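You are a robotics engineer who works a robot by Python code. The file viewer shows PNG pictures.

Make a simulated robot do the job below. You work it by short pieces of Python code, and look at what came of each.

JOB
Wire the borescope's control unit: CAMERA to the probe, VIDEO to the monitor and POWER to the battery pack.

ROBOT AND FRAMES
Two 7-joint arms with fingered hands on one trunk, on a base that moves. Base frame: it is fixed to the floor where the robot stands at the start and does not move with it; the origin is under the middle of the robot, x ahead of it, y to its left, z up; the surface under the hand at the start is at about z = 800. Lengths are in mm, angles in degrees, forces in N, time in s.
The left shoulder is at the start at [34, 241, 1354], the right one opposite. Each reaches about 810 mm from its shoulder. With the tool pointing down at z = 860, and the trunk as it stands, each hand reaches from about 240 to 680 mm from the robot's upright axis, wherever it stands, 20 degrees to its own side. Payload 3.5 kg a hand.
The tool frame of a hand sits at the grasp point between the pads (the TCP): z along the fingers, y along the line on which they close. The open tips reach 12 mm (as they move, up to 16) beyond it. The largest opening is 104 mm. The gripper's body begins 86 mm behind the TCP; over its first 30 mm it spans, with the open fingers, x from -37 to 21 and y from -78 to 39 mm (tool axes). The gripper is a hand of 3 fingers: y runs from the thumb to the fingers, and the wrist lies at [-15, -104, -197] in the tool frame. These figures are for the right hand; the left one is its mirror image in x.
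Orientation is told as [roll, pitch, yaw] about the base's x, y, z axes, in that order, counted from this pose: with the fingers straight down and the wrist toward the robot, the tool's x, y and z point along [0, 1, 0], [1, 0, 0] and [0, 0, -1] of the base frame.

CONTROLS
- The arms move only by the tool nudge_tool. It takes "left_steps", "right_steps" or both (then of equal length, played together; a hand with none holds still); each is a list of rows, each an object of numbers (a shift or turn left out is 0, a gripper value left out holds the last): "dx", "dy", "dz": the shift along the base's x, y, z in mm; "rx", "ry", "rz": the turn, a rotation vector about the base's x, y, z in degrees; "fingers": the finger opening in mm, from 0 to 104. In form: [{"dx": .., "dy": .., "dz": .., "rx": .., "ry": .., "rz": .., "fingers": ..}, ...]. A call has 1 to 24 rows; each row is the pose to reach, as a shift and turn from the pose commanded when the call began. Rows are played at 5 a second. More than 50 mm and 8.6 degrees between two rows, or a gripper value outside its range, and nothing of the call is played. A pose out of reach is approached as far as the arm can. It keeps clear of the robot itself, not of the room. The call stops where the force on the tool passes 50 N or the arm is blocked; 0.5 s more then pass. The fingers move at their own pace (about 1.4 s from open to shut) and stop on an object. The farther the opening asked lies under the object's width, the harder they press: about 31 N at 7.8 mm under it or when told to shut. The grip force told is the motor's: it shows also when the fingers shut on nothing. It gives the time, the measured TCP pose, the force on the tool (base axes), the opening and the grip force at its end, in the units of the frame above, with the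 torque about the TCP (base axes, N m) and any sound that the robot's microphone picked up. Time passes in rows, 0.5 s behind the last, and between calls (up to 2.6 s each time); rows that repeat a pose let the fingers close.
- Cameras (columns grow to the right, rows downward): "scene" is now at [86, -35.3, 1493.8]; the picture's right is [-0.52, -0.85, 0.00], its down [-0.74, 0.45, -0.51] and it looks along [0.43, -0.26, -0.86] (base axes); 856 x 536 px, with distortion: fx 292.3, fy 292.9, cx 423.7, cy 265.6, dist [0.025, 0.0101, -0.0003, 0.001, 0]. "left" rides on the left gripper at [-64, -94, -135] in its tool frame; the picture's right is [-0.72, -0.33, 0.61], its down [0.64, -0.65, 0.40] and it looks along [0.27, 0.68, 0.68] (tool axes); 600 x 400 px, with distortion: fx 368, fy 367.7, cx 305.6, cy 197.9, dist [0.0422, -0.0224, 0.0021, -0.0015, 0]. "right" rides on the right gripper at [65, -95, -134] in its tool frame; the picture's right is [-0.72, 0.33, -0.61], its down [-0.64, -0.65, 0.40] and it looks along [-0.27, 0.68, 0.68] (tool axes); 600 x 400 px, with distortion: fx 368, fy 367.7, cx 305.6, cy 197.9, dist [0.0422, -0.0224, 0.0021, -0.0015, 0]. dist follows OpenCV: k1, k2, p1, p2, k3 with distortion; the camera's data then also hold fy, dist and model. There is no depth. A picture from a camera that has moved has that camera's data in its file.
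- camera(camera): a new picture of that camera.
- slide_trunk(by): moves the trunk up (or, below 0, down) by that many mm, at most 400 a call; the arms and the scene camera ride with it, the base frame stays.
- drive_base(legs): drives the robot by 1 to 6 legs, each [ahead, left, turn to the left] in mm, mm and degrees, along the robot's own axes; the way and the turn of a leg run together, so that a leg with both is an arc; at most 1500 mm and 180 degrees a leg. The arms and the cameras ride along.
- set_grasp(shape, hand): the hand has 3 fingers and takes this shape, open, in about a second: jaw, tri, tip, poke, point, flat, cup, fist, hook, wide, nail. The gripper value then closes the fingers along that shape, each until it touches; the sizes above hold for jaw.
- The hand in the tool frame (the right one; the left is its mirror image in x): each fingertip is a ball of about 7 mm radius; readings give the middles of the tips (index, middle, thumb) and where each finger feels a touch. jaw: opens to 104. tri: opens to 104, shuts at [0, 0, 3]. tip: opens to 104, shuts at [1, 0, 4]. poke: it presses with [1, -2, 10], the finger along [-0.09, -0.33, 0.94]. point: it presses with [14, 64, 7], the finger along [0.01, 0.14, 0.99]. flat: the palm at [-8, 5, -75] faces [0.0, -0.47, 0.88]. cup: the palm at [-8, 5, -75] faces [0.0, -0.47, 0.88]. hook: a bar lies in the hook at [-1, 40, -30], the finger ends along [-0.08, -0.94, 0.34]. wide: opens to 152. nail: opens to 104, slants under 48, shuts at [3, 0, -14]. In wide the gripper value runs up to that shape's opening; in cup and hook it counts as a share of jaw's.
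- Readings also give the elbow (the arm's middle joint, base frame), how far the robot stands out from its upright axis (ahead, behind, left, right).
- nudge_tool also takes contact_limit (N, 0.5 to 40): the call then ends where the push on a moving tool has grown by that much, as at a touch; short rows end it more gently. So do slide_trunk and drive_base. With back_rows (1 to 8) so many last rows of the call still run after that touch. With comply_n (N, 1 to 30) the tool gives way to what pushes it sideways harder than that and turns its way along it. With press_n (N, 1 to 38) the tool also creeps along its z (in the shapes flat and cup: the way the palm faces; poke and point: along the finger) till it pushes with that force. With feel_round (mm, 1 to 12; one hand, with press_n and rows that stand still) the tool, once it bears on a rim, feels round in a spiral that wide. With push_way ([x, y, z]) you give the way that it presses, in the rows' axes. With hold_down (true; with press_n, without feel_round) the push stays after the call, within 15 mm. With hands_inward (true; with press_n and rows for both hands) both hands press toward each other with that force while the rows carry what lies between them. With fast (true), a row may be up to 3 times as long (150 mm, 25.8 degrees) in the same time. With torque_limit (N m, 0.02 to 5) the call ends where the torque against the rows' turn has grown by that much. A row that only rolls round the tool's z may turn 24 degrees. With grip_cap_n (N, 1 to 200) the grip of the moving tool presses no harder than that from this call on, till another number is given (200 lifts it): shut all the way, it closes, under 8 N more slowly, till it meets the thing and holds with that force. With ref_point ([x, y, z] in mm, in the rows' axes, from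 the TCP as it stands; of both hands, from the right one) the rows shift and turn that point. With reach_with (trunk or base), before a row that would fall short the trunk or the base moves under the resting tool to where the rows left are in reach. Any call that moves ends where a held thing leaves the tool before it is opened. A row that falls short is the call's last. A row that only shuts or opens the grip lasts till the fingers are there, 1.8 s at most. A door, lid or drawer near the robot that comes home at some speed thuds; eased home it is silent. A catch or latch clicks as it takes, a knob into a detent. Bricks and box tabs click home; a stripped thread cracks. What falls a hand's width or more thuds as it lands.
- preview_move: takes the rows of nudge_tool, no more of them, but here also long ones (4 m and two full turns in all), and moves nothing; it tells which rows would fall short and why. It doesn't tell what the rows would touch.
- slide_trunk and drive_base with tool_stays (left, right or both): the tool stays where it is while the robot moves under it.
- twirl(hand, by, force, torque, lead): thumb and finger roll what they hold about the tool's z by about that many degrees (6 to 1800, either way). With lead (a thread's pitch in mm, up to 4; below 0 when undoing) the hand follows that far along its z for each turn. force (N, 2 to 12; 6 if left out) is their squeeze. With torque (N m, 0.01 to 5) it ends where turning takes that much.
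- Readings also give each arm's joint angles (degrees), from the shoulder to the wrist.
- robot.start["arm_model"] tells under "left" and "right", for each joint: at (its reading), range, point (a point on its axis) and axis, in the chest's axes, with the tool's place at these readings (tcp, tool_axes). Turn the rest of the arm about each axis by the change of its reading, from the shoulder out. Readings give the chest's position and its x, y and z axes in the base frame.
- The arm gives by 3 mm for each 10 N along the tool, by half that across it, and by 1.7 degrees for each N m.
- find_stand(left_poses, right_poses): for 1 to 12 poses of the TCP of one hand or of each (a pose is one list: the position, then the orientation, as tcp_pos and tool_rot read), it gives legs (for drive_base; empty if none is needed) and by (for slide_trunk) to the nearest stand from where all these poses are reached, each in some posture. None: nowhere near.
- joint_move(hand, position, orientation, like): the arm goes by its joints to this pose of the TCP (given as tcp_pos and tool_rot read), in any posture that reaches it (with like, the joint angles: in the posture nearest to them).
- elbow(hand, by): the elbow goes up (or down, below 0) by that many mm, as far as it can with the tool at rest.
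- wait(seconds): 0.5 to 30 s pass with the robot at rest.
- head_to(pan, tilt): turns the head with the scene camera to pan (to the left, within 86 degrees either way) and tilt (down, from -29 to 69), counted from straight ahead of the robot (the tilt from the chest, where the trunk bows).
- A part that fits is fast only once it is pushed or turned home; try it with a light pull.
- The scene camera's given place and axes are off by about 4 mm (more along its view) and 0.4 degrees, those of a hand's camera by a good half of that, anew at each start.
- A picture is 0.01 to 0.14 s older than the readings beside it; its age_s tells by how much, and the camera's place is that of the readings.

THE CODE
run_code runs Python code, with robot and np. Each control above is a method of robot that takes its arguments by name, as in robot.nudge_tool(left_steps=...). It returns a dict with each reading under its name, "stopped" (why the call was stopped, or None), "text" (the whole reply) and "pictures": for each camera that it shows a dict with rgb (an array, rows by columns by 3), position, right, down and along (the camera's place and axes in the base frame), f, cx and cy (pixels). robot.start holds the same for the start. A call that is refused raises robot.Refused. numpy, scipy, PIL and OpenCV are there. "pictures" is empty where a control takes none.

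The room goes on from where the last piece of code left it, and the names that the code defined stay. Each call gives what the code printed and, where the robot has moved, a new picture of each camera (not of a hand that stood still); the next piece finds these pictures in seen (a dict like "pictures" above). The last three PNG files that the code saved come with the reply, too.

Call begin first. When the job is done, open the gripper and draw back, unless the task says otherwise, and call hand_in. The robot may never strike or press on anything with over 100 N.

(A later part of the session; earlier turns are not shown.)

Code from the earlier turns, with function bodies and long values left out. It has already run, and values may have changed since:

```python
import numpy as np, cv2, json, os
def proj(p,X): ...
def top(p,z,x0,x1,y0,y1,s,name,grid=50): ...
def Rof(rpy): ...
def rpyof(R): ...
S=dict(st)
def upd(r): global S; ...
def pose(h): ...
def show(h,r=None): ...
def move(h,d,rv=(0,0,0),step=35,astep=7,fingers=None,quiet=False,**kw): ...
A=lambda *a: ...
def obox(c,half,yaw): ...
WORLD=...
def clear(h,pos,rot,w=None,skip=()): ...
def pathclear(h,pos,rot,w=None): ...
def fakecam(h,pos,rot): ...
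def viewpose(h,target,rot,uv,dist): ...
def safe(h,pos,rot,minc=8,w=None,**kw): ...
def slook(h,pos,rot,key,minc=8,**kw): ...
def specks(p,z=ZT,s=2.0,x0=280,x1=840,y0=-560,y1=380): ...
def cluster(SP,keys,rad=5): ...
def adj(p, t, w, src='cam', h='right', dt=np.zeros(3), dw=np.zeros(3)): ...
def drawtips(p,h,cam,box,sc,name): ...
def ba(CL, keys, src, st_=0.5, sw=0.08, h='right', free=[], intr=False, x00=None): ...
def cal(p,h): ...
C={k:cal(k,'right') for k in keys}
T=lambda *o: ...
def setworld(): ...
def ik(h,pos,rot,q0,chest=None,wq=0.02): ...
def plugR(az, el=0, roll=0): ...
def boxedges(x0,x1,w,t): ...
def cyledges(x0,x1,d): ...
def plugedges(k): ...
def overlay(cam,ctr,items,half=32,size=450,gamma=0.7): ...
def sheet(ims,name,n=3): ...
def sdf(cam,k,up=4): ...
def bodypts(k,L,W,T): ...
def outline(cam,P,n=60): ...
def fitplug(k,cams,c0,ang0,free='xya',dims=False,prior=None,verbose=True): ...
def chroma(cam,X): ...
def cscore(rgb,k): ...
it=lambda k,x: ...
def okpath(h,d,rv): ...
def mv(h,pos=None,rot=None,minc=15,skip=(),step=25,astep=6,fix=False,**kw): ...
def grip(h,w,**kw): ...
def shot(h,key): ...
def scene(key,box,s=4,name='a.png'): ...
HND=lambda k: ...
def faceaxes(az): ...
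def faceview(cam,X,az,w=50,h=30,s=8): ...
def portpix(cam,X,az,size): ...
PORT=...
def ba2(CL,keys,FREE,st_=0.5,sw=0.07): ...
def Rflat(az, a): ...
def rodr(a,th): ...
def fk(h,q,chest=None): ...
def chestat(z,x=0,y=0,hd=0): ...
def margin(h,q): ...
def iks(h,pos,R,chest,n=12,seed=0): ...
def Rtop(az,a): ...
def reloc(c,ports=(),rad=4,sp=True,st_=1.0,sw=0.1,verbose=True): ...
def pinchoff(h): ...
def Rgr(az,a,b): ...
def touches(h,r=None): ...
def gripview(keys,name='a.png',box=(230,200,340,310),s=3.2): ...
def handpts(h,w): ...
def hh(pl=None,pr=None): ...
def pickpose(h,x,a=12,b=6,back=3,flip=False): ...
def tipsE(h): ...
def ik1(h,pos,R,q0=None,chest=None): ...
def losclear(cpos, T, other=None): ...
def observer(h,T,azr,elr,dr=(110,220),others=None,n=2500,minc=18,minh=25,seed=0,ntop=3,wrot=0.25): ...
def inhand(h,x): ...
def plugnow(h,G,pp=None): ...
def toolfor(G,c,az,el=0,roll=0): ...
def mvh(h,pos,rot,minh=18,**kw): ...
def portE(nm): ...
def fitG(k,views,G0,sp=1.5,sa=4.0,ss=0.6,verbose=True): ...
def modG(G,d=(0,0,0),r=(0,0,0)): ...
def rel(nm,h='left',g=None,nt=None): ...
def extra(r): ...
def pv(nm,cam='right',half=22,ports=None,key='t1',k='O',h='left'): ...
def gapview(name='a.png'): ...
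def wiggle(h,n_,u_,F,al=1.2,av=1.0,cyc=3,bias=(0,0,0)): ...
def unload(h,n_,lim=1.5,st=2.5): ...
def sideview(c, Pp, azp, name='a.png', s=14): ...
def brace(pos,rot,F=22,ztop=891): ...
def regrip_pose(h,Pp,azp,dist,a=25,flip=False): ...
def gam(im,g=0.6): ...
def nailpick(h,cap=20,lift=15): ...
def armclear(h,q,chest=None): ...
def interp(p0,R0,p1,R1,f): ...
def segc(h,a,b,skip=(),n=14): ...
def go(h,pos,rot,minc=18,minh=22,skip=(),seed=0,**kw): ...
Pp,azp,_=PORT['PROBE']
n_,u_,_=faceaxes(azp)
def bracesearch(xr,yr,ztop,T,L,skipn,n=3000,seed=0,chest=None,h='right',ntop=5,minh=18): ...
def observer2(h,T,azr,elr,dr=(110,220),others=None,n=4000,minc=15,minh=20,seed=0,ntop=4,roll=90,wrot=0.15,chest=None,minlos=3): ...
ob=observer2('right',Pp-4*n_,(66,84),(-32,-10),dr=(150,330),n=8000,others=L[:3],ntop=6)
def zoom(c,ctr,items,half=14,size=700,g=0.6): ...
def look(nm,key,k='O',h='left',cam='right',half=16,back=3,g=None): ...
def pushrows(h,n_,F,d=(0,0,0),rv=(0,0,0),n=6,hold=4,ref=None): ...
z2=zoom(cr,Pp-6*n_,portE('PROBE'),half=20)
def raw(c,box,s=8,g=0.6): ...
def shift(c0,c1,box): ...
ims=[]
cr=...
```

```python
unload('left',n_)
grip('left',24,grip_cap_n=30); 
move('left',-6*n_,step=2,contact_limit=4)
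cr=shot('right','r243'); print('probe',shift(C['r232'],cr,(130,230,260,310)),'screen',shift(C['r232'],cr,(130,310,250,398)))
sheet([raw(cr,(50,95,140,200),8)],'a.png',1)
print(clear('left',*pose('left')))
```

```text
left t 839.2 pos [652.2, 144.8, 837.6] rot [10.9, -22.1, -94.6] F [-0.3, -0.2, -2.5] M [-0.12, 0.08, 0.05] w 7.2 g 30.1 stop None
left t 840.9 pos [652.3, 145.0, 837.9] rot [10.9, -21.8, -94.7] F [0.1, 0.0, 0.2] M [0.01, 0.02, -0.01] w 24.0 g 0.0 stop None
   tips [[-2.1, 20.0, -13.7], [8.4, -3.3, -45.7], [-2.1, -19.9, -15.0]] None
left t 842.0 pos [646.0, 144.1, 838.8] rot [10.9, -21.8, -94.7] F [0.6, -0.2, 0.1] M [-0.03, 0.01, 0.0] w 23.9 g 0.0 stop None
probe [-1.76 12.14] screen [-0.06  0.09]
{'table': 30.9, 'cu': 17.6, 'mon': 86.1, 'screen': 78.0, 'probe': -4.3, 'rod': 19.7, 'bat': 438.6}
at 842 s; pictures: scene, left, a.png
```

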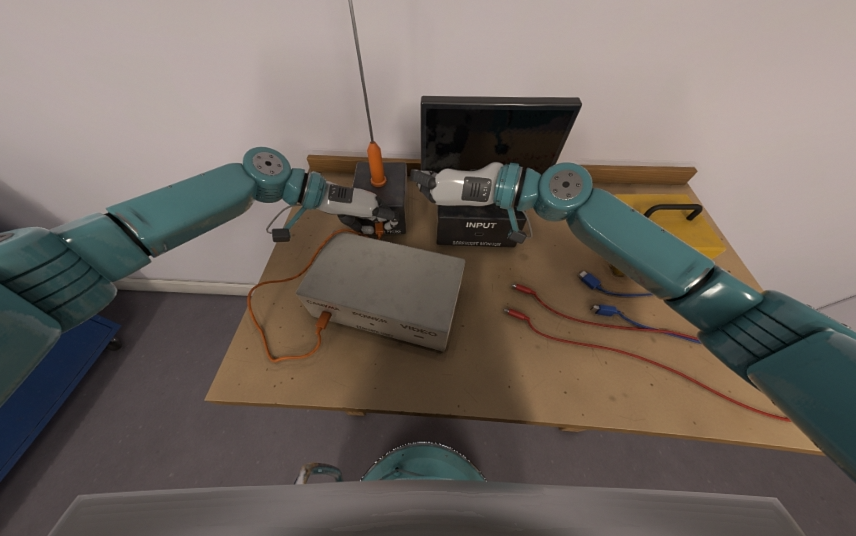

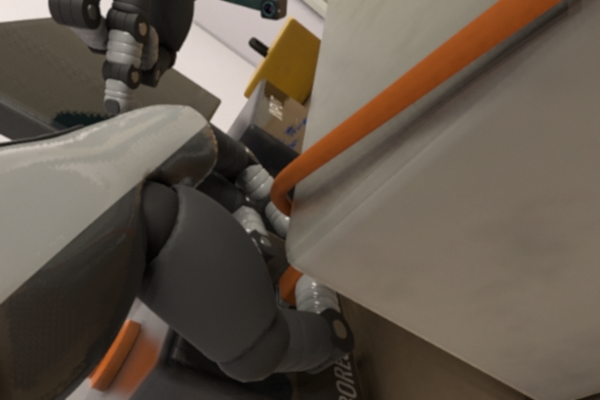

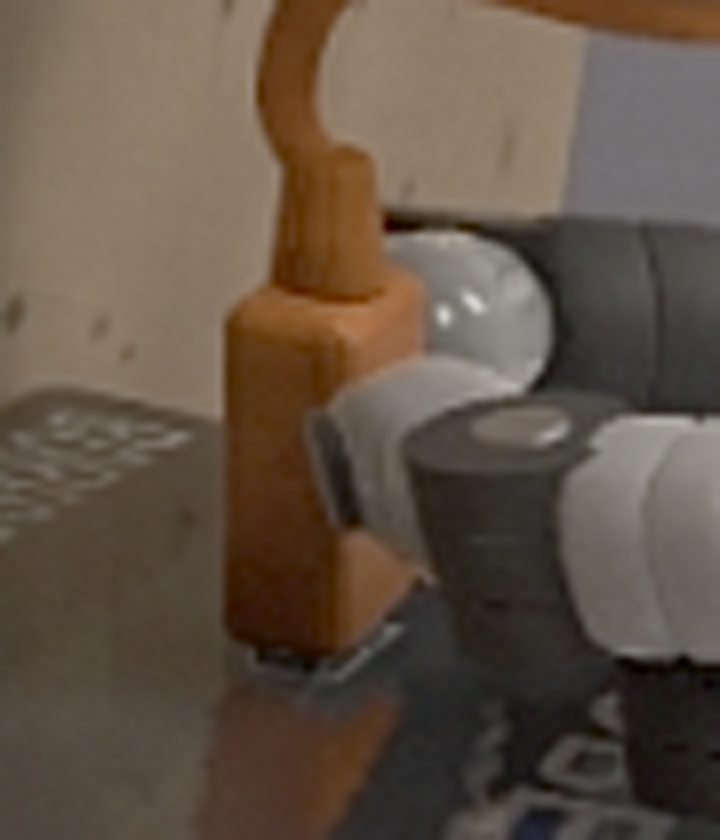

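```python
PORT['PROBE']=(A(662.2,152.0,845.5),-0.7,(13,5.5)); Pp=PORT['PROBE'][0]
for k in ('probe','rod'): WORLD[k]=(WORLD[k][0]+A(8.6,0,0),WORLD[k][1],WORLD[k][2])
WORLD['rod']=(A(728,152,1100),A(17,17,250),np.eye(3))
top(C['r210'],891,680,780,110,200,6,'b.png',grid=10)
Rg=Rgr(azp,14,14); tg=Pp-23*n_+A(0,0,0.3)-Rg@A(-1.5,-1.2,-9.3); print(tg,rpyof(Rg),clear('left',tg,Rg,24),clear('left',tg,Rg,10))
L=[(tg,Rg),(tg+4*n_,Rg),pose('left')]
rs=np.random.RandomState(2); rows=[]
for i in range(6000):
    ct=A(rs.uniform(672,715),rs.uniform(109,125),891); rpy=A(rs.uniform(-50,20),rs.uniform(-50,0),rs.uniform(20,115)); R=Rof(rpy)
    fd=R@A(-0.09,-0.33,0.94)
    if fd[2]>-0.72: continue
    pos=ct+A(0,0,7)-R@A(3.6,-4,2); cl_=clear('right',pos,R)
    m=min(v for k,v in cl_.items() if k!='probe')
    if m<10: continue
    k=min(hh(l,(pos,R)) for l in L)
    c=fakecam('right',pos,R); uv=proj(c,Pp)[0]; v=Pp-c['position']
    rows.append((min(m,k),m,k,cl_['probe'],ct,rpy,uv,losclear(c['position'],Pp),fd,pos,np.degrees(np.arctan2(v[1],v[0]))))
rows.sort(key=lambda r:-r[0])
for r in rows[:14]:
    q,e=ik1('right',r[9],r[5]); print(r[:4],r[4].round(),r[5].round(),r[6].round(),round(r[7]),r[8].round(2),round(r[10]),round(e,1),round(margin('right',q)),armclear('right',q))
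```

```text
[642.73 148.82 837.69] [ 14.41 -13.58 -94.15] {'table': 35.9, 'cu': 12.9, 'mon': 85.2, 'screen': 80.0, 'probe': 10.5, 'rod': 53.2, 'bat': 436.6} {'table': 37.6, 'cu': 13.4, 'mon': 89.4, 'screen': 80.0, 'probe': 10.5, 'rod': 53.2, 'bat': 440.7}
(20.6, 20.6, 21.8, -5.2) [676. 109. 891.] [ -4. -30.  39.] [151. 266.] 17 [ 0.23 -0.01 -0.97] 29 9.2 1 57.3
(19.9, 20.7, 19.9, -4.3) [676. 109. 891.] [ -8. -20.  48.] [167. 243.] 15 [ 0.16 -0.14 -0.98] 33 9.8 1 44.2
(19.6, 19.6, 20.0, -5.5) [677. 110. 891.] [ -1. -33.  31.] [144. 282.] 18 [ 0.25  0.04 -0.97] 24 16.3 1 41.8
(18.3, 18.3, 24.4, -5.3) [684. 109. 891.] [ -6. -35.  38.] [130. 272.] 18 [ 0.32  0.01 -0.95] 28 8.6 1 41.8
(17.9, 17.9, 20.5, -5.0) [681. 109. 891.] [ -3. -27.  27.] [134. 274.] 18 [ 0.18 -0.07 -0.98] 18 19.7 1 30.2
(17.8, 17.8, 17.9, -4.3) [675. 113. 891.] [ -4. -15.  31.] [162. 256.] 15 [ 0.02 -0.17 -0.99] 18 43.3 1 31.6
(17.6, 18.6, 17.6, -5.7) [677. 117. 891.] [ -2. -39.  48.] [156. 290.] 17 [ 0.32  0.16 -0.94] 37 0.0 1 42.9
(17.3, 17.3, 18.5, -5.5) [676. 109. 891.] [ -4. -37.  61.] [165. 273.] 14 [ 0.29  0.19 -0.94] 49 0.0 34 36.2
(17.2, 17.2, 24.2, -4.9) [686. 109. 891.] [-11. -33.  39.] [126. 261.] 18 [ 0.33 -0.07 -0.94] 25 18.4 1 43.4
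(17.2, 17.2, 18.8, -6.6) [674. 113. 891.] [ 11. -47.  34.] [155. 316.] 11 [ 0.33  0.34 -0.88] 36 0.0 19 14.4
(17.2, 17.2, 24.1, -5.0) [686. 110. 891.] [-13. -37.  66.] [147. 253.] 14 [ 0.38  0.13 -0.91] 49 0.0 30 35.2
(17.1, 17.1, 17.1, -5.2) [677. 109. 891.] [-10. -38.  75.] [171. 267.] 12 [ 0.32  0.22 -0.92] 57 0.0 47 16.4
(17.1, 17.1, 17.8, -3.9) [672. 112. 891.] [ -5. -11.  39.] [178. 241.] 15 [-0.01 -0.23 -0.97] 24 32.2 1 23.6
(17.1, 18.7, 17.1, -4.4) [676. 116. 891.] [ -7. -20.  42.] [165. 259.] 16 [ 0.14 -0.15 -0.98] 26 21.9 1 44.1
at 842 s; pictures: b.png
```

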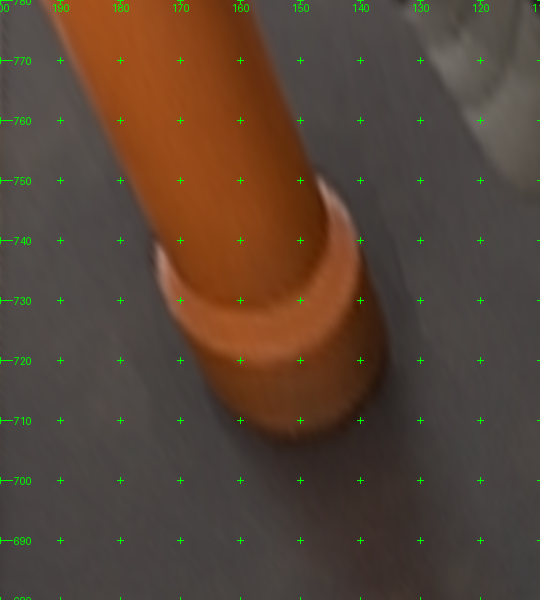

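```python
mvh('left',tg,Rg,step=2,astep=2,skip=('cu','probe'),contact_limit=4)
Rb_=Rof([-8,-37,64]); pb=A(679,112,891+7)-Rb_@A(3.6,-4,2); print(pb,clear('right',pb,Rb_),hh(pr=(pb,Rb_)))
go('right',A(600,25,985),pose('right')[1],step=15)
go('right',A(620,50,965),Rb_,step=15)
go('right',pb+A(0,0,18),Rb_,step=10,minc=12,minh=14)
cr=shot('right','r244'); print(portpix(cr,*PORT['PROBE']))
```

```text
left t 843.8 pos [641.5, 150.7, 839.0] rot [14.1, -14.0, -94.3] F [-0.7, 0.1, 0.0] M [-0.02, 0.0, -0.03] w 23.9 g 0.0 stop None
   q [75.5, 37.6, -80.7, 79.2, 116.9, -44.5, -78.0] {'table': 30.9}
[682.7  112.09 902.39] {'table': 86.7, 'cu': 32.0, 'mon': 33.1, 'screen': 19.2, 'probe': -5.3, 'rod': 18.2, 'bat': 210.5} 25.3
right t 845.2 pos [599.0, 24.7, 983.9] rot [-68.9, -19.3, 119.7] F [0.4, 0.7, 0.0] M [0.01, -0.02, 0.0] w 0.0 g 0.0 stop None
   q [49.6, 45.2, -51.1, 112.6, 112.1, -24.3, -113.9] {'screen': 31.3}
right t 847.8 pos [620.8, 49.0, 963.7] rot [-7.5, -37.3, 63.6] F [-0.1, 0.3, -0.2] M [0.03, 0.03, 0.01] w 0.0 g 0.1 stop None
   q [57.6, 37.6, -55.2, 110.1, 59.9, -30.9, -5.2] {}
right t 850.3 pos [682.4, 110.5, 921.6] rot [-8.5, -36.9, 64.4] F [0.8, 0.7, 0.2] M [-0.01, -0.04, 0.0] w 0.0 g 0.0 stop None
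   q [62.9, 22.5, -62.2, 86.8, 66.0, -24.1, -17.8] {'screen': 19.2, 'probe': 12.7, 'rod': 18.2}
(array([125.96, 273.1 ]), array([662.35, 164.  , 844.75]), 17.33310890197754)
at 851 s; pictures: scene, right, left
```

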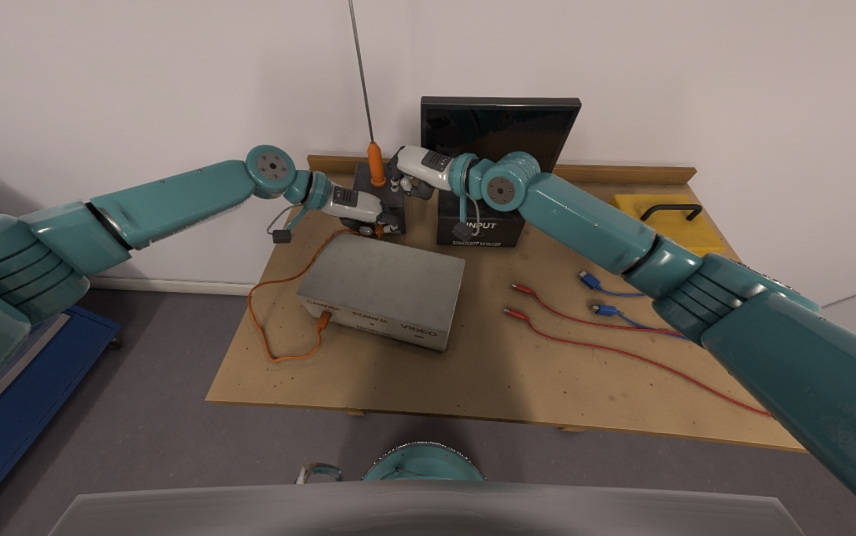

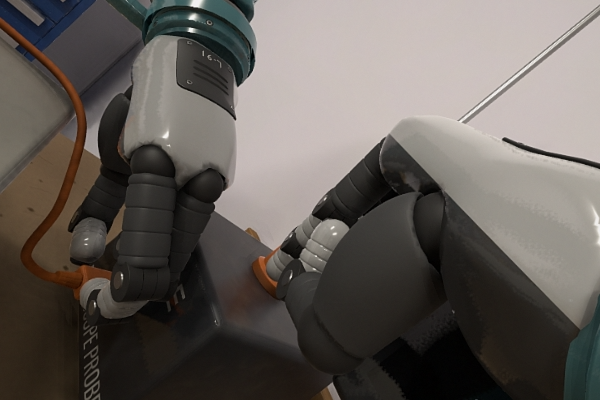

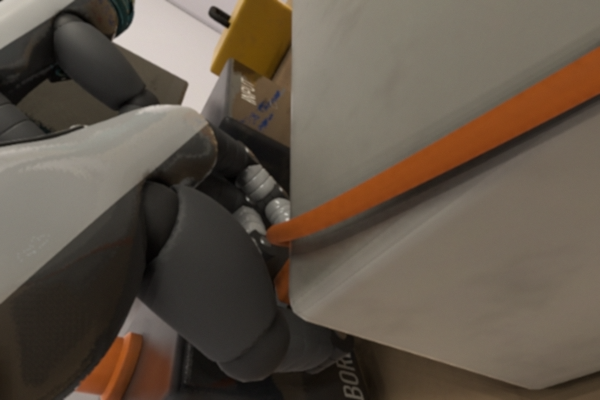

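```python
r=move('right',[0,0,-26],step=2.5,contact_limit=3); print(touches('right'))
r=upd(robot.nudge_tool(right_steps=[dict(dz=0)]*8,press_n=15,push_way=[0,0,-1],hold_down=True)); show('right'); print(touches('right'))
move('left',[0,-0.5,-3],step=1.5,contact_limit=3)
cr=shot('right','r245'); p,R=pose('left'); print([ (p+R@np.array(f)).round(1) for f in S['left_fingertips']])
xs=np.r_[Pp-15.5*n_+A(0,0,-1),azp,4,0]
sheet(zoom(cr,Pp-20*n_,it('O',xs),half=32),'a.png',2)
```

```text
right t 853.9 pos [682.6, 113.7, 896.6] rot [-8.6, -36.9, 64.4] F [0.9, -0.4, 1.8] M [-0.02, -0.02, 0.01] w 0.0 g 0.1 stop stopped in row 11 (right hand): the force on the tool changed by as much as was asked; the commanded pose now lies on the row's line, as far along as the tool got
[array([682.3, 117.7, 888.8]), None, None]
right t 855.6 pos [682.2, 114.2, 895.8] rot [-8.7, -37.7, 64.5] F [-3.0, -1.4, 14.6] M [0.09, -0.01, 0.0] w 0.0 g 0.0 stop None
[array([683. , 119.5, 890.4]), None, None]
left t 857.6 pos [643.3, 148.9, 835.2] rot [14.8, -13.9, -94.4] F [-0.1, 0.4, -0.2] M [0.0, 0.02, 0.01] w 23.9 g 0.0 stop None
[array([636.5, 133.3, 852.2]), array([641.6, 164.3, 880.4]), array([639.2, 172.3, 843.9])]
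at 858 s; pictures: scene, right, left, a.png
```

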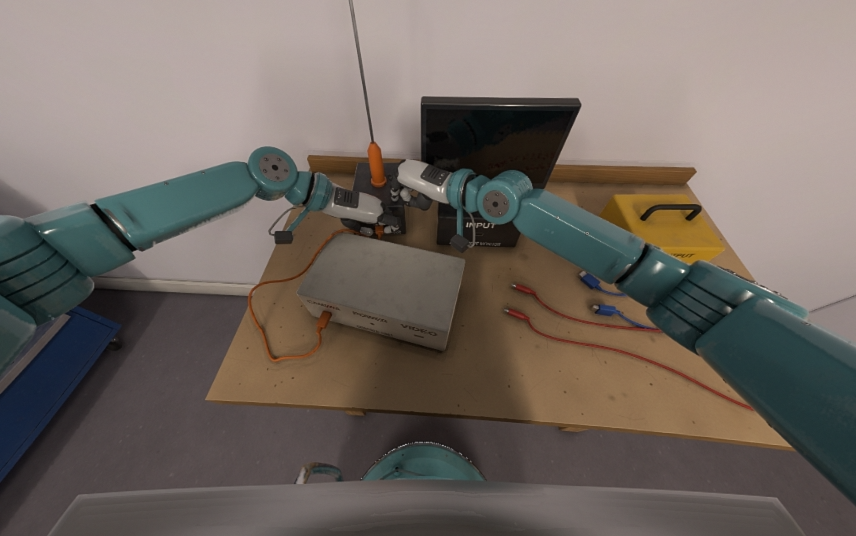

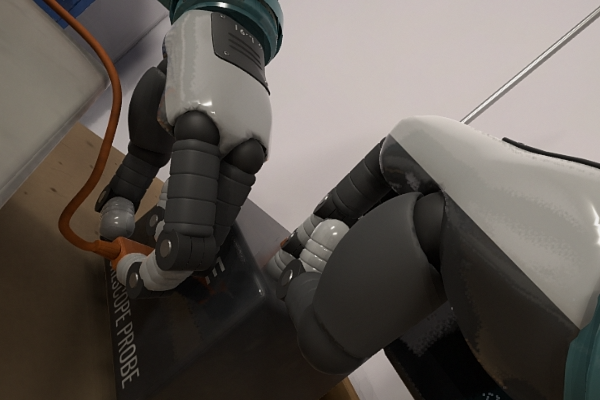

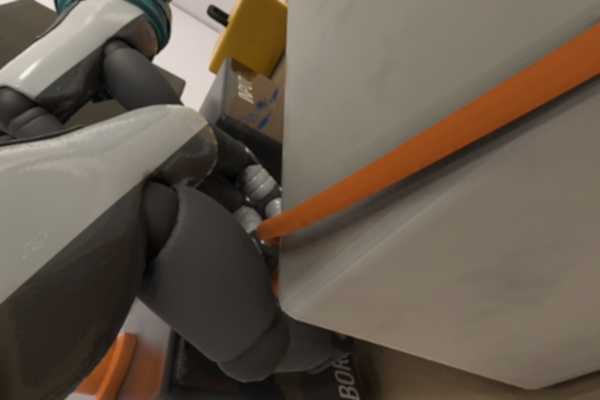

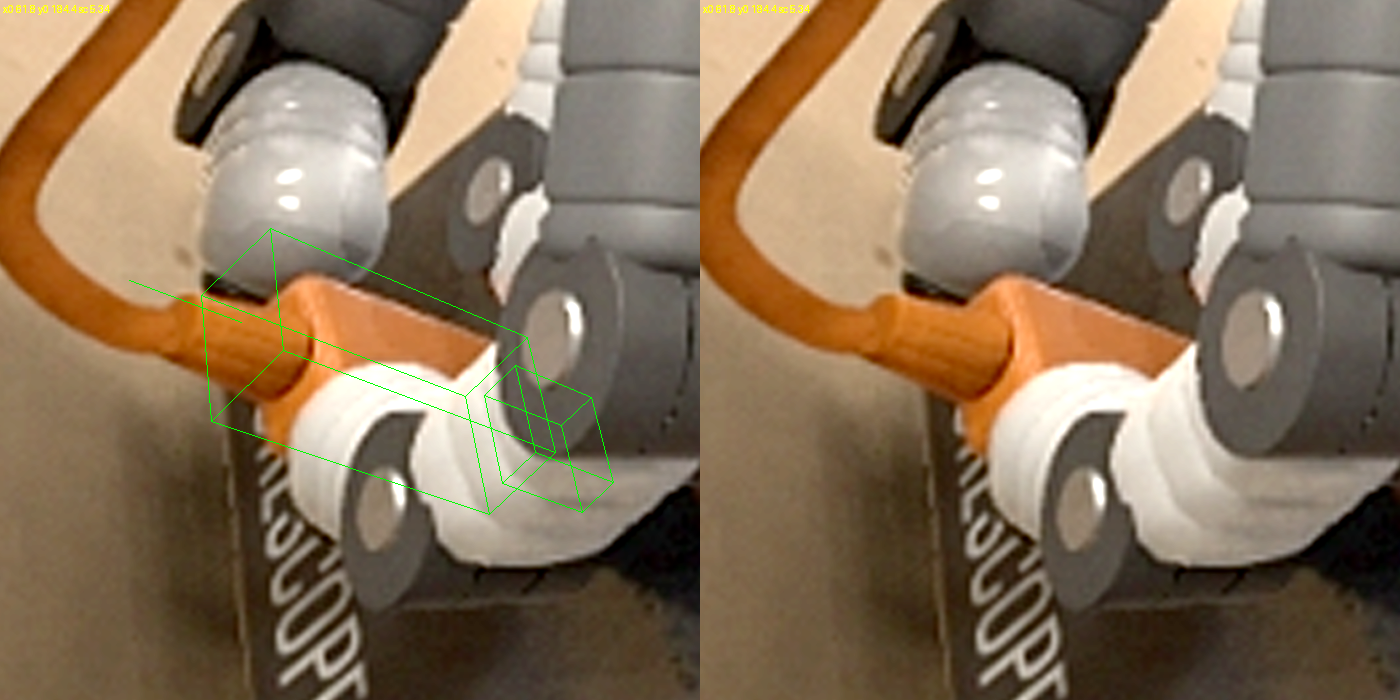

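```python
move('left',[0.5,-3,0],step=1.5,contact_limit=3)
grip('left',0,grip_cap_n=6); print(touches('left'))
grip('left',0,grip_cap_n=30); print(touches('left'))
cr=shot('right','r246'); z1=raw(cr,(70,190,210,320),5); show('left')
sheet([z1],'a.png',1)
```

```text
left t 859.1 pos [644.2, 146.6, 835.4] rot [14.8, -13.9, -94.4] F [0.3, -0.1, 0.0] M [0.0, 0.01, -0.01] w 23.9 g 0.0 stop None
left t 861.3 pos [643.9, 146.6, 834.5] rot [14.8, -13.9, -94.4] F [1.3, 1.4, 0.9] M [-0.03, 0.03, 0.03] w 11.1 g 6.3 stop None
   tips [[-3.1, 12.3, -13.5], [9.0, -2.8, -59.0], [-3.2, -14.7, -14.9]] [[-4.0, 7.7, -14.3], None, [-3.0, -8.7, -14.8]]
[array([636.1, 142.8, 848.8]), None, array([638.1, 158.8, 845.6])]
left t 862.1 pos [643.7, 146.3, 834.6] rot [14.6, -14.0, -94.4] F [2.7, 1.6, -0.1] M [0.02, 0.05, 0.03] w 9.5 g 29.6 stop None
   tips [[-3.8, 11.5, -14.2], [8.7, -2.2, -57.6], [-3.4, -13.6, -16.1]] [[-3.5, 7.1, -14.2], None, [-2.0, -9.3, -14.5]]
[array([636.5, 143.1, 848.8]), None, array([639.1, 159. , 845.5])]
left t 862.6 pos [643.7, 146.4, 834.8] rot [14.6, -14.0, -94.4] F [2.6, 2.2, -0.3] M [0.0, 0.05, 0.05] w 8.9 g 29.9 stop None
at 863 s; pictures: scene, left, a.png
```

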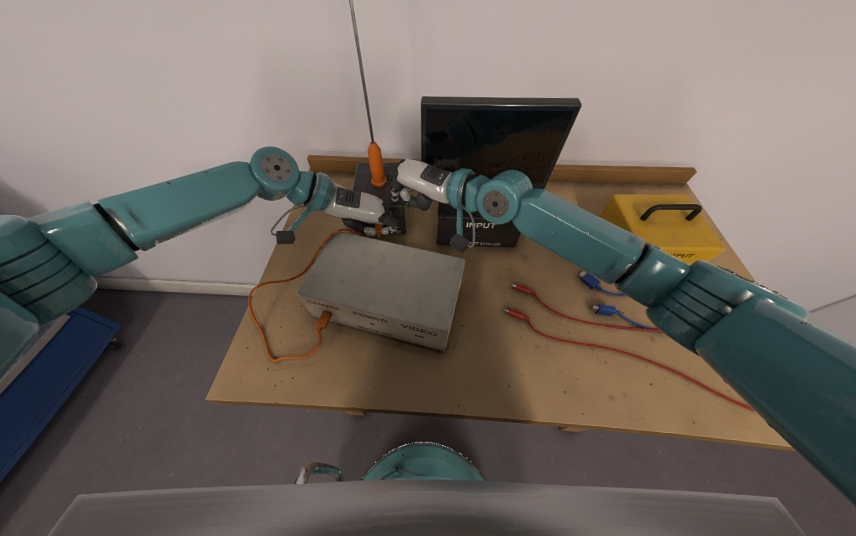

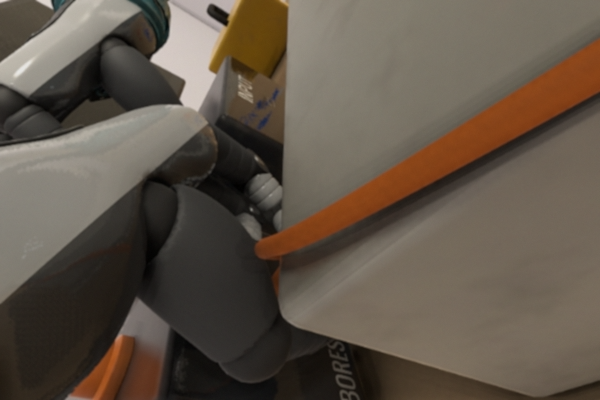

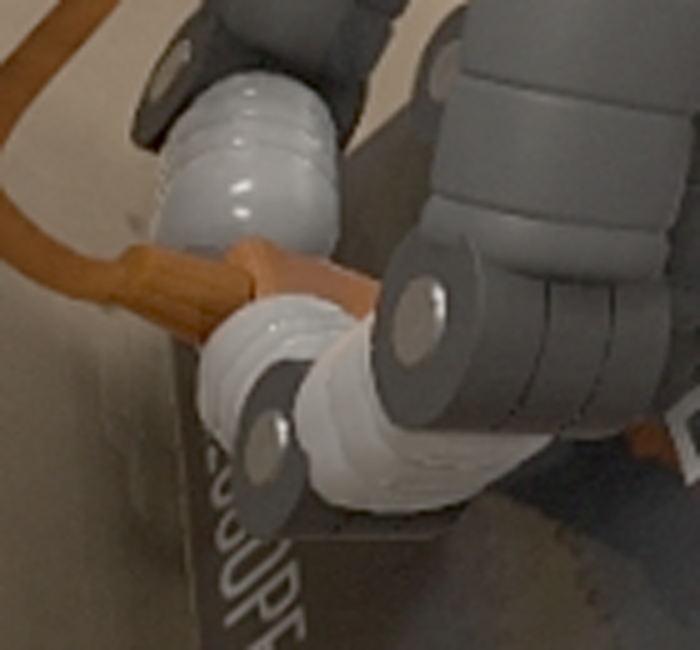

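```python
ims=[raw(C['r246'],(80,205,180,305),6)]
for i,(F,bz) in enumerate(((20,0.8),(22,0))):
    r=wiggle('left',n_,u_,F,al=1.1,av=1.1,cyc=3,bias=(0,0,bz))
    cr=shot('right','r24%d'%(i+7)); print(touches('left'),shift(C['r246'],cr,(105,290,150,398)),shift(C['r246'],cr,(5,10,120,130)))
    ims.append(raw(cr,(80,205,180,305),6))
    if S['left_touch'][1] is not None: break
sheet(ims,'a.png',3)
```

```text
left t 867.0 pos [651.2, 146.1, 834.3] rot [14.1, -13.8, -94.9] F [-20.9, 2.2, 1.8] M [0.05, -0.24, 0.08] w 8.9 g 29.6 stop None
   | stops so far: 1
[array([643.1, 142.5, 848.2]), None, array([641.3, 158.1, 845.9])] [ 1.51 -1.78] [ 0.82 -0.34]
left t 871.9 pos [652.1, 144.3, 834.2] rot [14.1, -13.8, -94.9] F [-23.1, 3.4, 1.6] M [0.01, -0.25, 0.05] w 8.8 g 29.2 stop None
   | stops so far: 1
[array([643.8, 140.3, 848.3]), None, array([641.4, 155.9, 845.4])] [ 1.52 -1.83] [1.55 0.99]
at 872 s; pictures: scene, left, a.png
```

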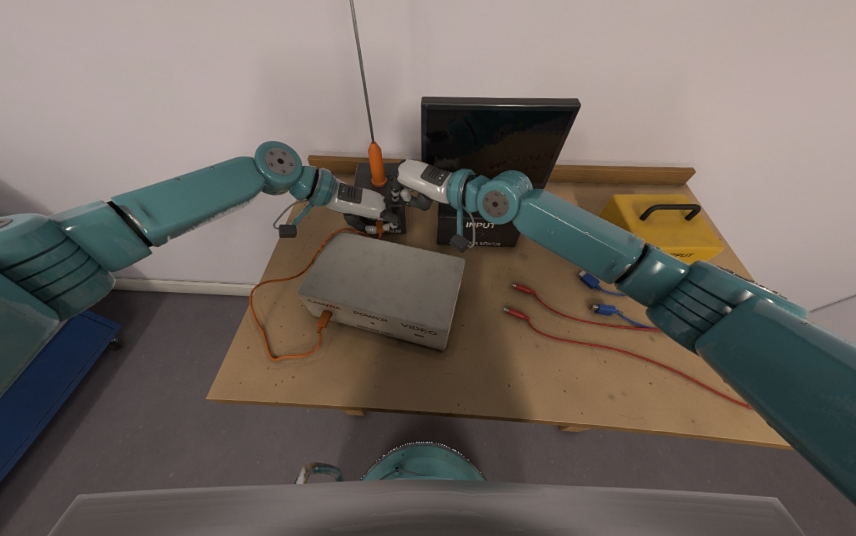

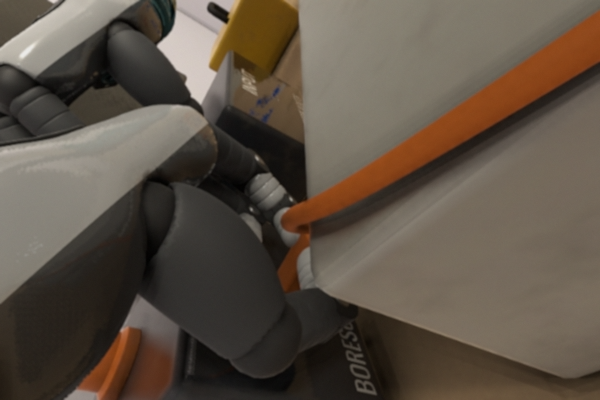

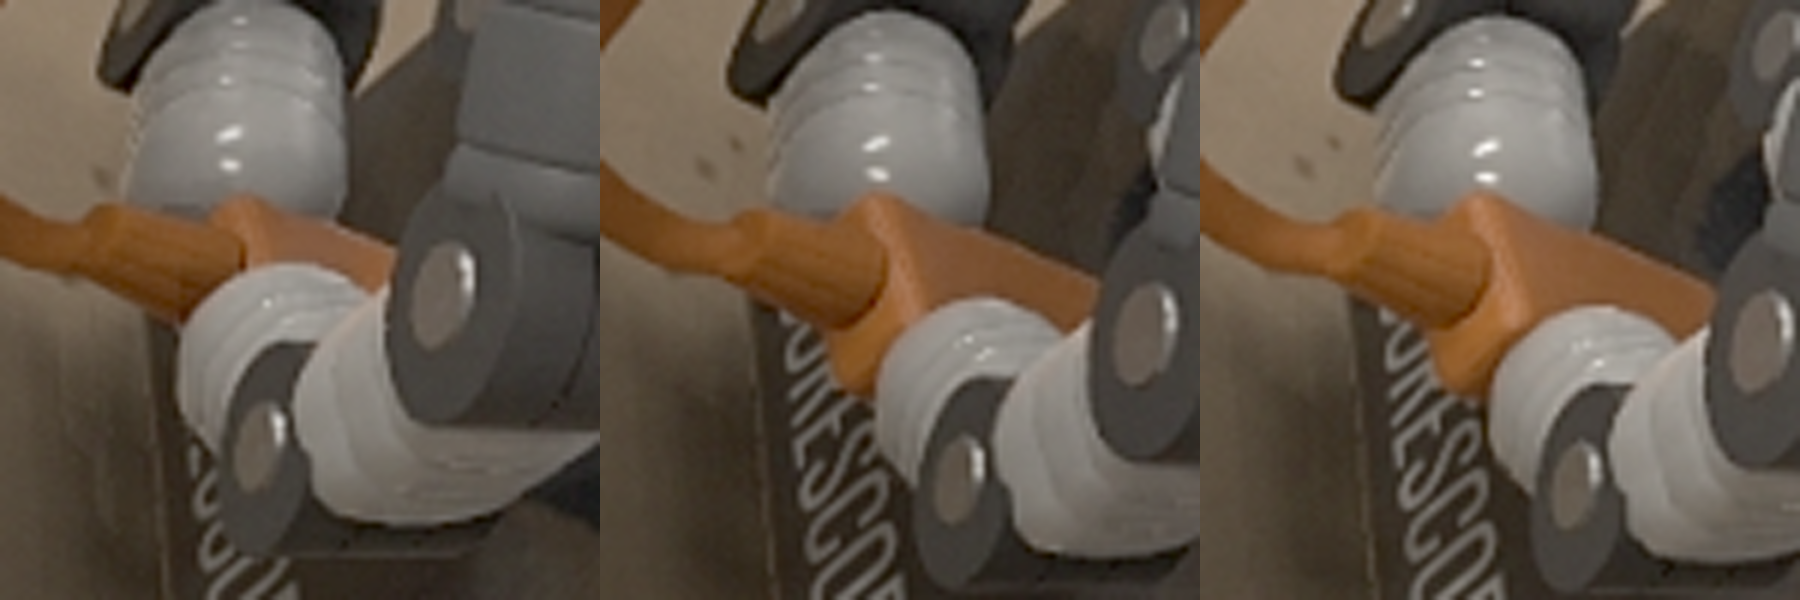

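```python
def pulltest(h,n_,F0=3.5):
    for i in range(6):
        move(h,-0.7*n_,step=1,quiet=True); r=upd(robot.wait(seconds=0.6)); F=np.array(r[h+'_wrist_force'])@n_; print('pull',round(F,1),end='; ')
        if F>F0: break
    print(); return F
unload('left',n_); c0=shot('right','r249'); pulltest('left',n_); c1=shot('right','r250')
r=pushrows('left',n_,12); unload('left',n_)
grip('left',25); move('left',A(-3,0,20),step=4,contact_limit=4); move('left',A(0,0,50),step=8,contact_limit=4)
c2=shot('right','r251')
sheet([raw(c,(80,205,180,305),6) for c in (c0,c1,c2)],'a.png',3)
```

```text
left t 878.1 pos [650.3, 146.1, 835.4] rot [14.6, -13.9, -94.4] F [-1.1, 2.7, 0.5] M [0.0, 0.01, 0.0] w 8.2 g 30.3 stop None
pull 1.2; pull 1.8; pull 4.1; 
left t 884.7 pos [652.5, 144.7, 835.3] rot [14.4, -13.8, -94.7] F [-11.2, 2.4, 0.3] M [0.06, -0.12, -0.01] w 8.4 g 30.0 stop None
   | stops so far: 1
left t 887.9 pos [651.0, 145.5, 835.0] rot [14.5, -13.9, -94.4] F [1.6, 0.1, -0.3] M [0.07, 0.03, -0.02] w 8.3 g 30.4 stop None
left t 889.4 pos [650.6, 146.2, 835.8] rot [14.5, -14.0, -94.4] F [-0.8, -0.1, 0.3] M [-0.01, -0.02, -0.03] w 25.8 g 0.1 stop None
   tips [[-2.0, 20.6, -13.7], [9.0, -4.1, -47.6], [-3.4, -19.9, -14.7]] None
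left t 890.9 pos [647.7, 145.3, 854.4] rot [14.5, -14.0, -94.4] F [0.5, -0.7, -0.5] M [0.03, -0.01, 0.02] w 25.6 g 0.1 stop None
left t 893.3 pos [647.9, 146.0, 906.9] rot [14.5, -14.0, -94.4] F [0.2, 0.0, -0.9] M [0.03, 0.03, -0.01] w 25.6 g 0.1 stop None
at 894 s; pictures: scene, left, a.png
```

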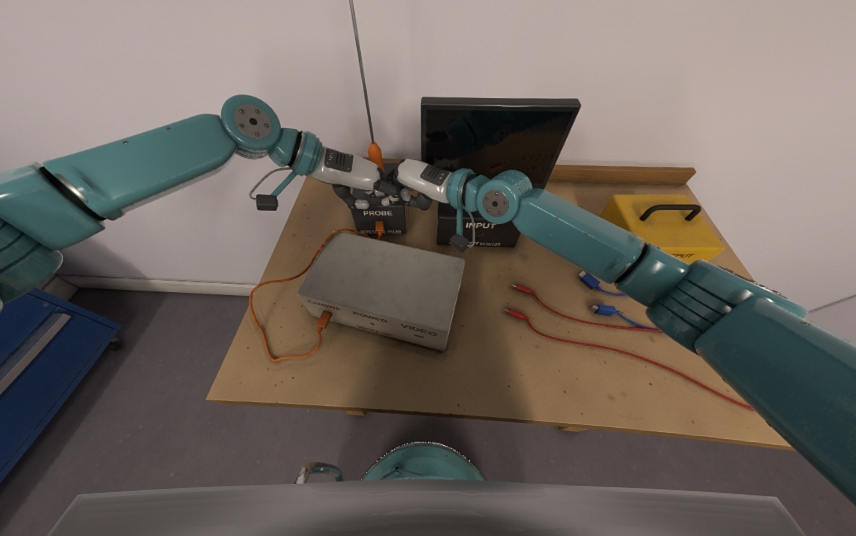

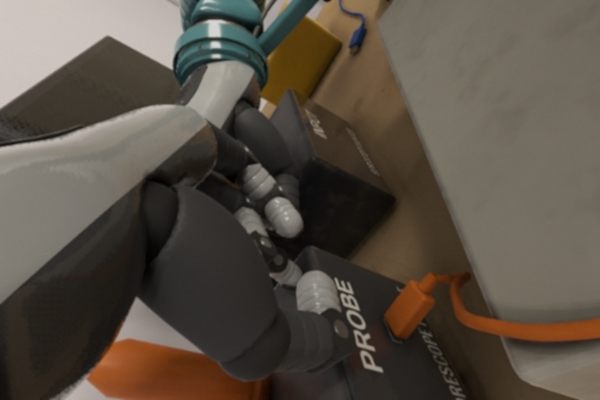

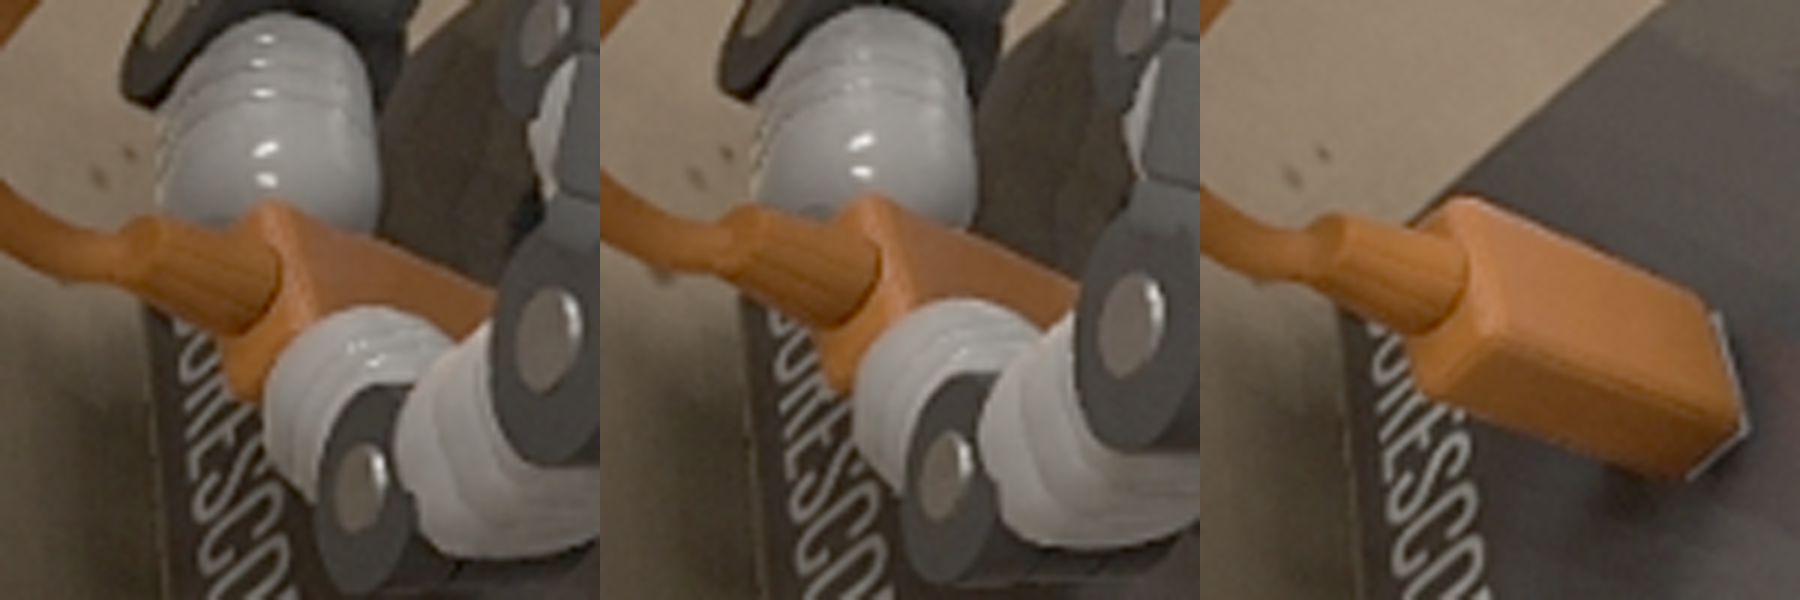

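```python
print(hh())
move('left',A(-25,40,30),step=10,contact_limit=4)
move('right',A(-3,-3,30),step=6)
mvh('left',A(520,250,990),Rof([8,-5,-80]))
go('right',A(620,50,965),Rb_,step=15)
pe,Re=ob[5]
go('right',A(600,25,985),Re,step=15)
go('right',pe+A(8,0,0),Re,step=10)
cr=shot('right','r252'); print(cr['position'])
uv=proj(cr,Pp-10*n_)[0].astype(int); sheet([raw(cr,(uv[0]-35,uv[1]-50,uv[0]+35,uv[1]+40),10)],'a.png',1)
```

```text
6.9
left t 896.4 pos [621.6, 187.1, 936.4] rot [14.5, -14.0, -94.4] F [-0.6, 0.2, 0.3] M [-0.02, 0.01, -0.02] w 25.6 g 0.0 stop None
right t 898.1 pos [680.2, 109.8, 916.7] rot [-8.5, -36.9, 64.4] F [0.6, 0.0, -0.5] M [-0.03, 0.01, 0.0] w 0.0 g 0.0 stop None
left t 899.8 pos [521.2, 250.5, 988.9] rot [8.2, -5.2, -79.9] F [-0.7, 0.8, 0.1] M [0.01, 0.03, 0.0] w 25.6 g 0.1 stop None
   q [94.0, 68.8, -79.1, 122.2, 105.0, -55.0, -32.4] {}
right t 901.7 pos [620.8, 49.1, 966.6] rot [-8.0, -36.6, 63.9] F [0.2, -0.1, 1.2] M [-0.02, -0.03, -0.02] w 0.0 g 0.0 stop None
   q [57.5, 37.3, -54.4, 110.8, 59.2, -32.3, -4.9] {'screen': 20.3, 'probe': 9.0, 'rod': 21.5}
right t 904.4 pos [599.4, 26.2, 982.9] rot [-69.3, -19.6, 119.7] F [-0.9, -0.4, -0.1] M [0.0, 0.0, -0.02] w 0.0 g 0.0 stop None
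   q [49.2, 44.8, -51.3, 112.4, 112.2, -23.8, -114.7] {}
right t 906.6 pos [670.4, 63.6, 963.5] rot [-69.1, -19.2, 119.5] F [0.8, -0.2, -0.5] M [-0.01, -0.02, 0.03] w 0.0 g 0.0 stop None
   q [54.6, 30.3, -51.4, 91.8, 115.2, -30.6, -123.8] {'mon': 33.1, 'screen': 19.2}
[579.13 -90.83 923.34]
at 907 s; pictures: scene, right, left, a.png
```

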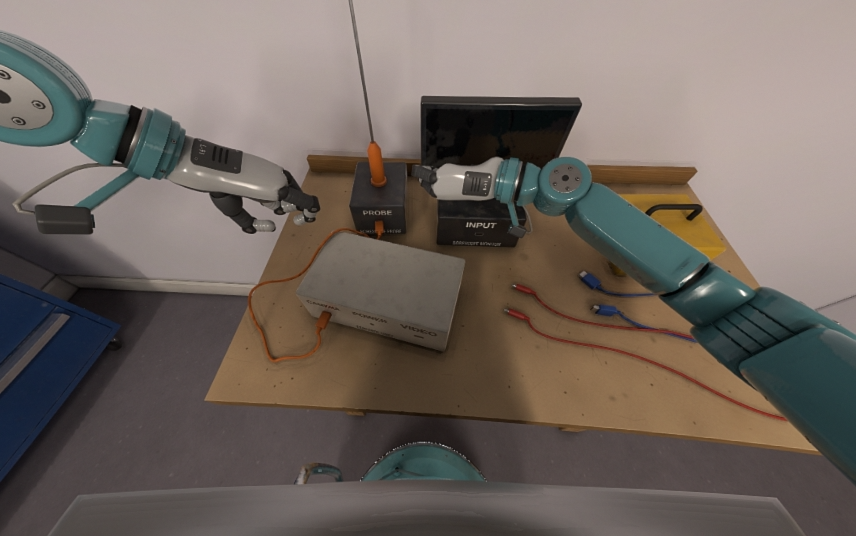

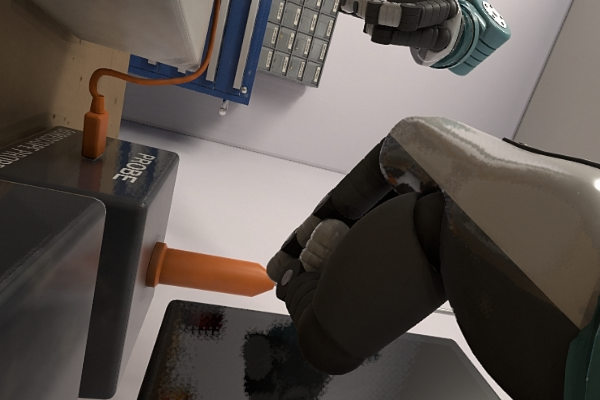

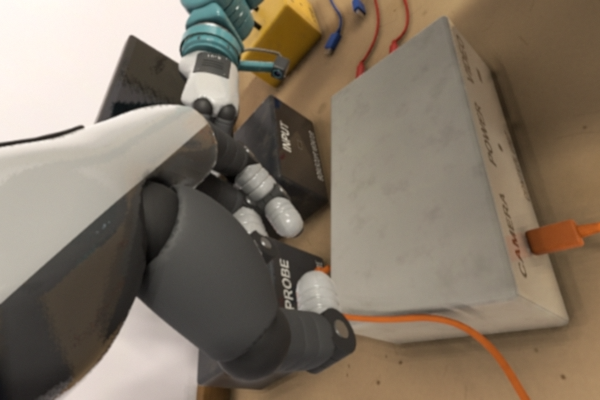

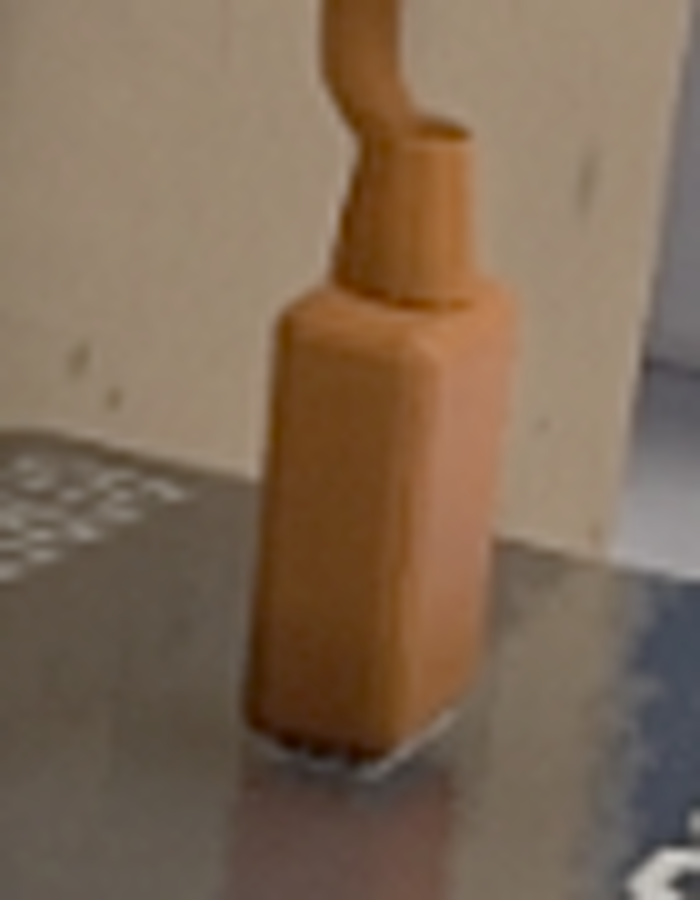

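```python
go('right',A(590,10,990),Re,step=15)
go('right',A(520,-120,1000),Rof([-8,-20,45]))
go('left',A(480,230,1000),Rof([5,0,-50]))
r=upd(robot.drive_base(legs=[[-40,-245,0.5]])); print(r['stopped'],r['robot x, y, heading'],r['stands out']); show('left'); show('right')
```

```text
right t 908.9 pos [588.3, 8.7, 989.9] rot [-68.6, -19.2, 119.3] F [-0.6, -0.2, 0.4] M [-0.02, 0.01, 0.03] w 0.0 g 0.0 stop None
   q [48.4, 48.8, -50.0, 115.6, 113.9, -24.0, -114.1] {'mon': 33.3, 'screen': 19.1}
right t 912.0 pos [521.1, -118.7, 1000.0] rot [-8.2, -20.1, 45.0] F [-0.1, -0.4, 0.6] M [0.0, -0.01, 0.02] w 0.0 g 0.0 stop None
   q [43.3, 66.9, -29.1, 142.8, 57.2, -57.2, 20.5] {}
left t 914.2 pos [478.0, 228.5, 998.4] rot [4.9, 0.0, -50.0] F [-0.2, -0.6, -0.4] M [0.01, 0.02, 0.03] w 25.6 g 0.0 stop None
   q [99.8, 66.2, -79.6, 140.3, 77.7, -65.2, 26.6] {}
None [38.4, -177.6, -0.3] [476.0, 240.0, 567.0, 584.0]
left t 916.6 pos [437.5, -7.6, 1000.0] rot [5.0, 0.1, -49.7] F [0.1, 0.3, -0.3] M [0.02, -0.01, -0.01] w 25.6 g 0.1 stop None
right t 916.6 pos [481.3, -356.5, 1000.1] rot [-8.3, -20.1, 45.0] F [0.3, 0.4, 0.0] M [0.04, -0.04, 0.0] w 0.0 g 0.1 stop None
at 917 s; pictures: scene, right, left
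```

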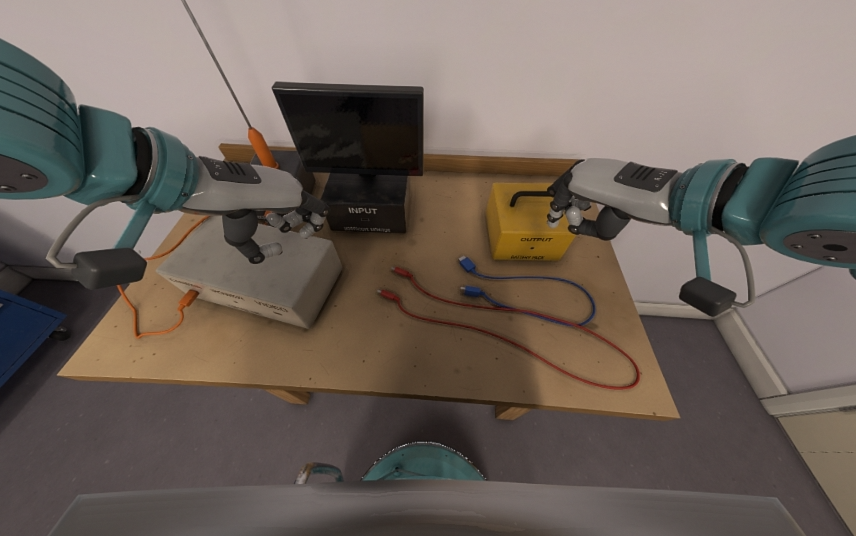

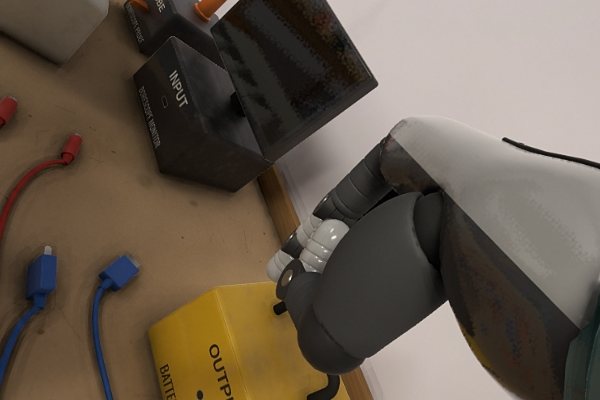

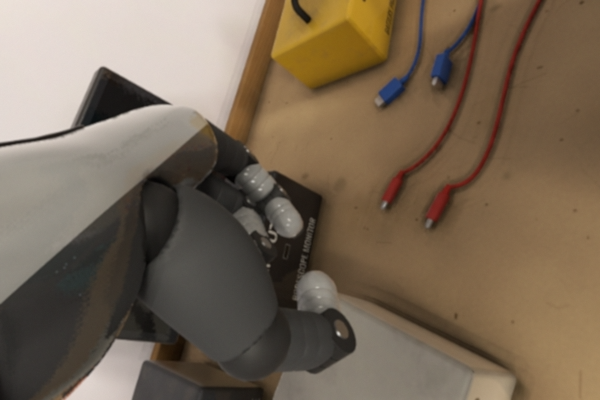

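```python
go('right',A(470,-520,1000),Rof([-8,-10,20]))
go('left',A(500,-260,950),Rof([0,0,-45]))
cl=shot('left','l260'); cl=reloc(cl)
top(cl,803,330,600,-560,-200,3.5,'a.png')
p=scene('s260',(360,230,660,400),4,'b.png')
```

```text
right t 918.6 pos [469.3, -519.6, 999.1] rot [-7.9, -10.2, 19.9] F [0.2, 0.1, 0.8] M [0.03, 0.0, -0.04] w 0.0 g 0.1 stop None
   q [35.0, 106.8, -28.7, 138.9, 63.3, -38.5, 38.5] {}
left t 921.2 pos [497.8, -259.3, 952.6] rot [0.1, 0.1, -45.0] F [0.4, -0.2, 0.1] M [0.04, 0.0, 0.01] w 25.6 g 0.1 stop None
   q [94.3, 12.8, -86.0, 105.6, 57.6, -69.7, 51.5] {}
reloc n 5 shift [ 0.18  0.51 -0.54] turn [0.05 0.01 0.1 ] rms px 0.13
at 922 s; pictures: scene, right, left, a.png, b.png
```

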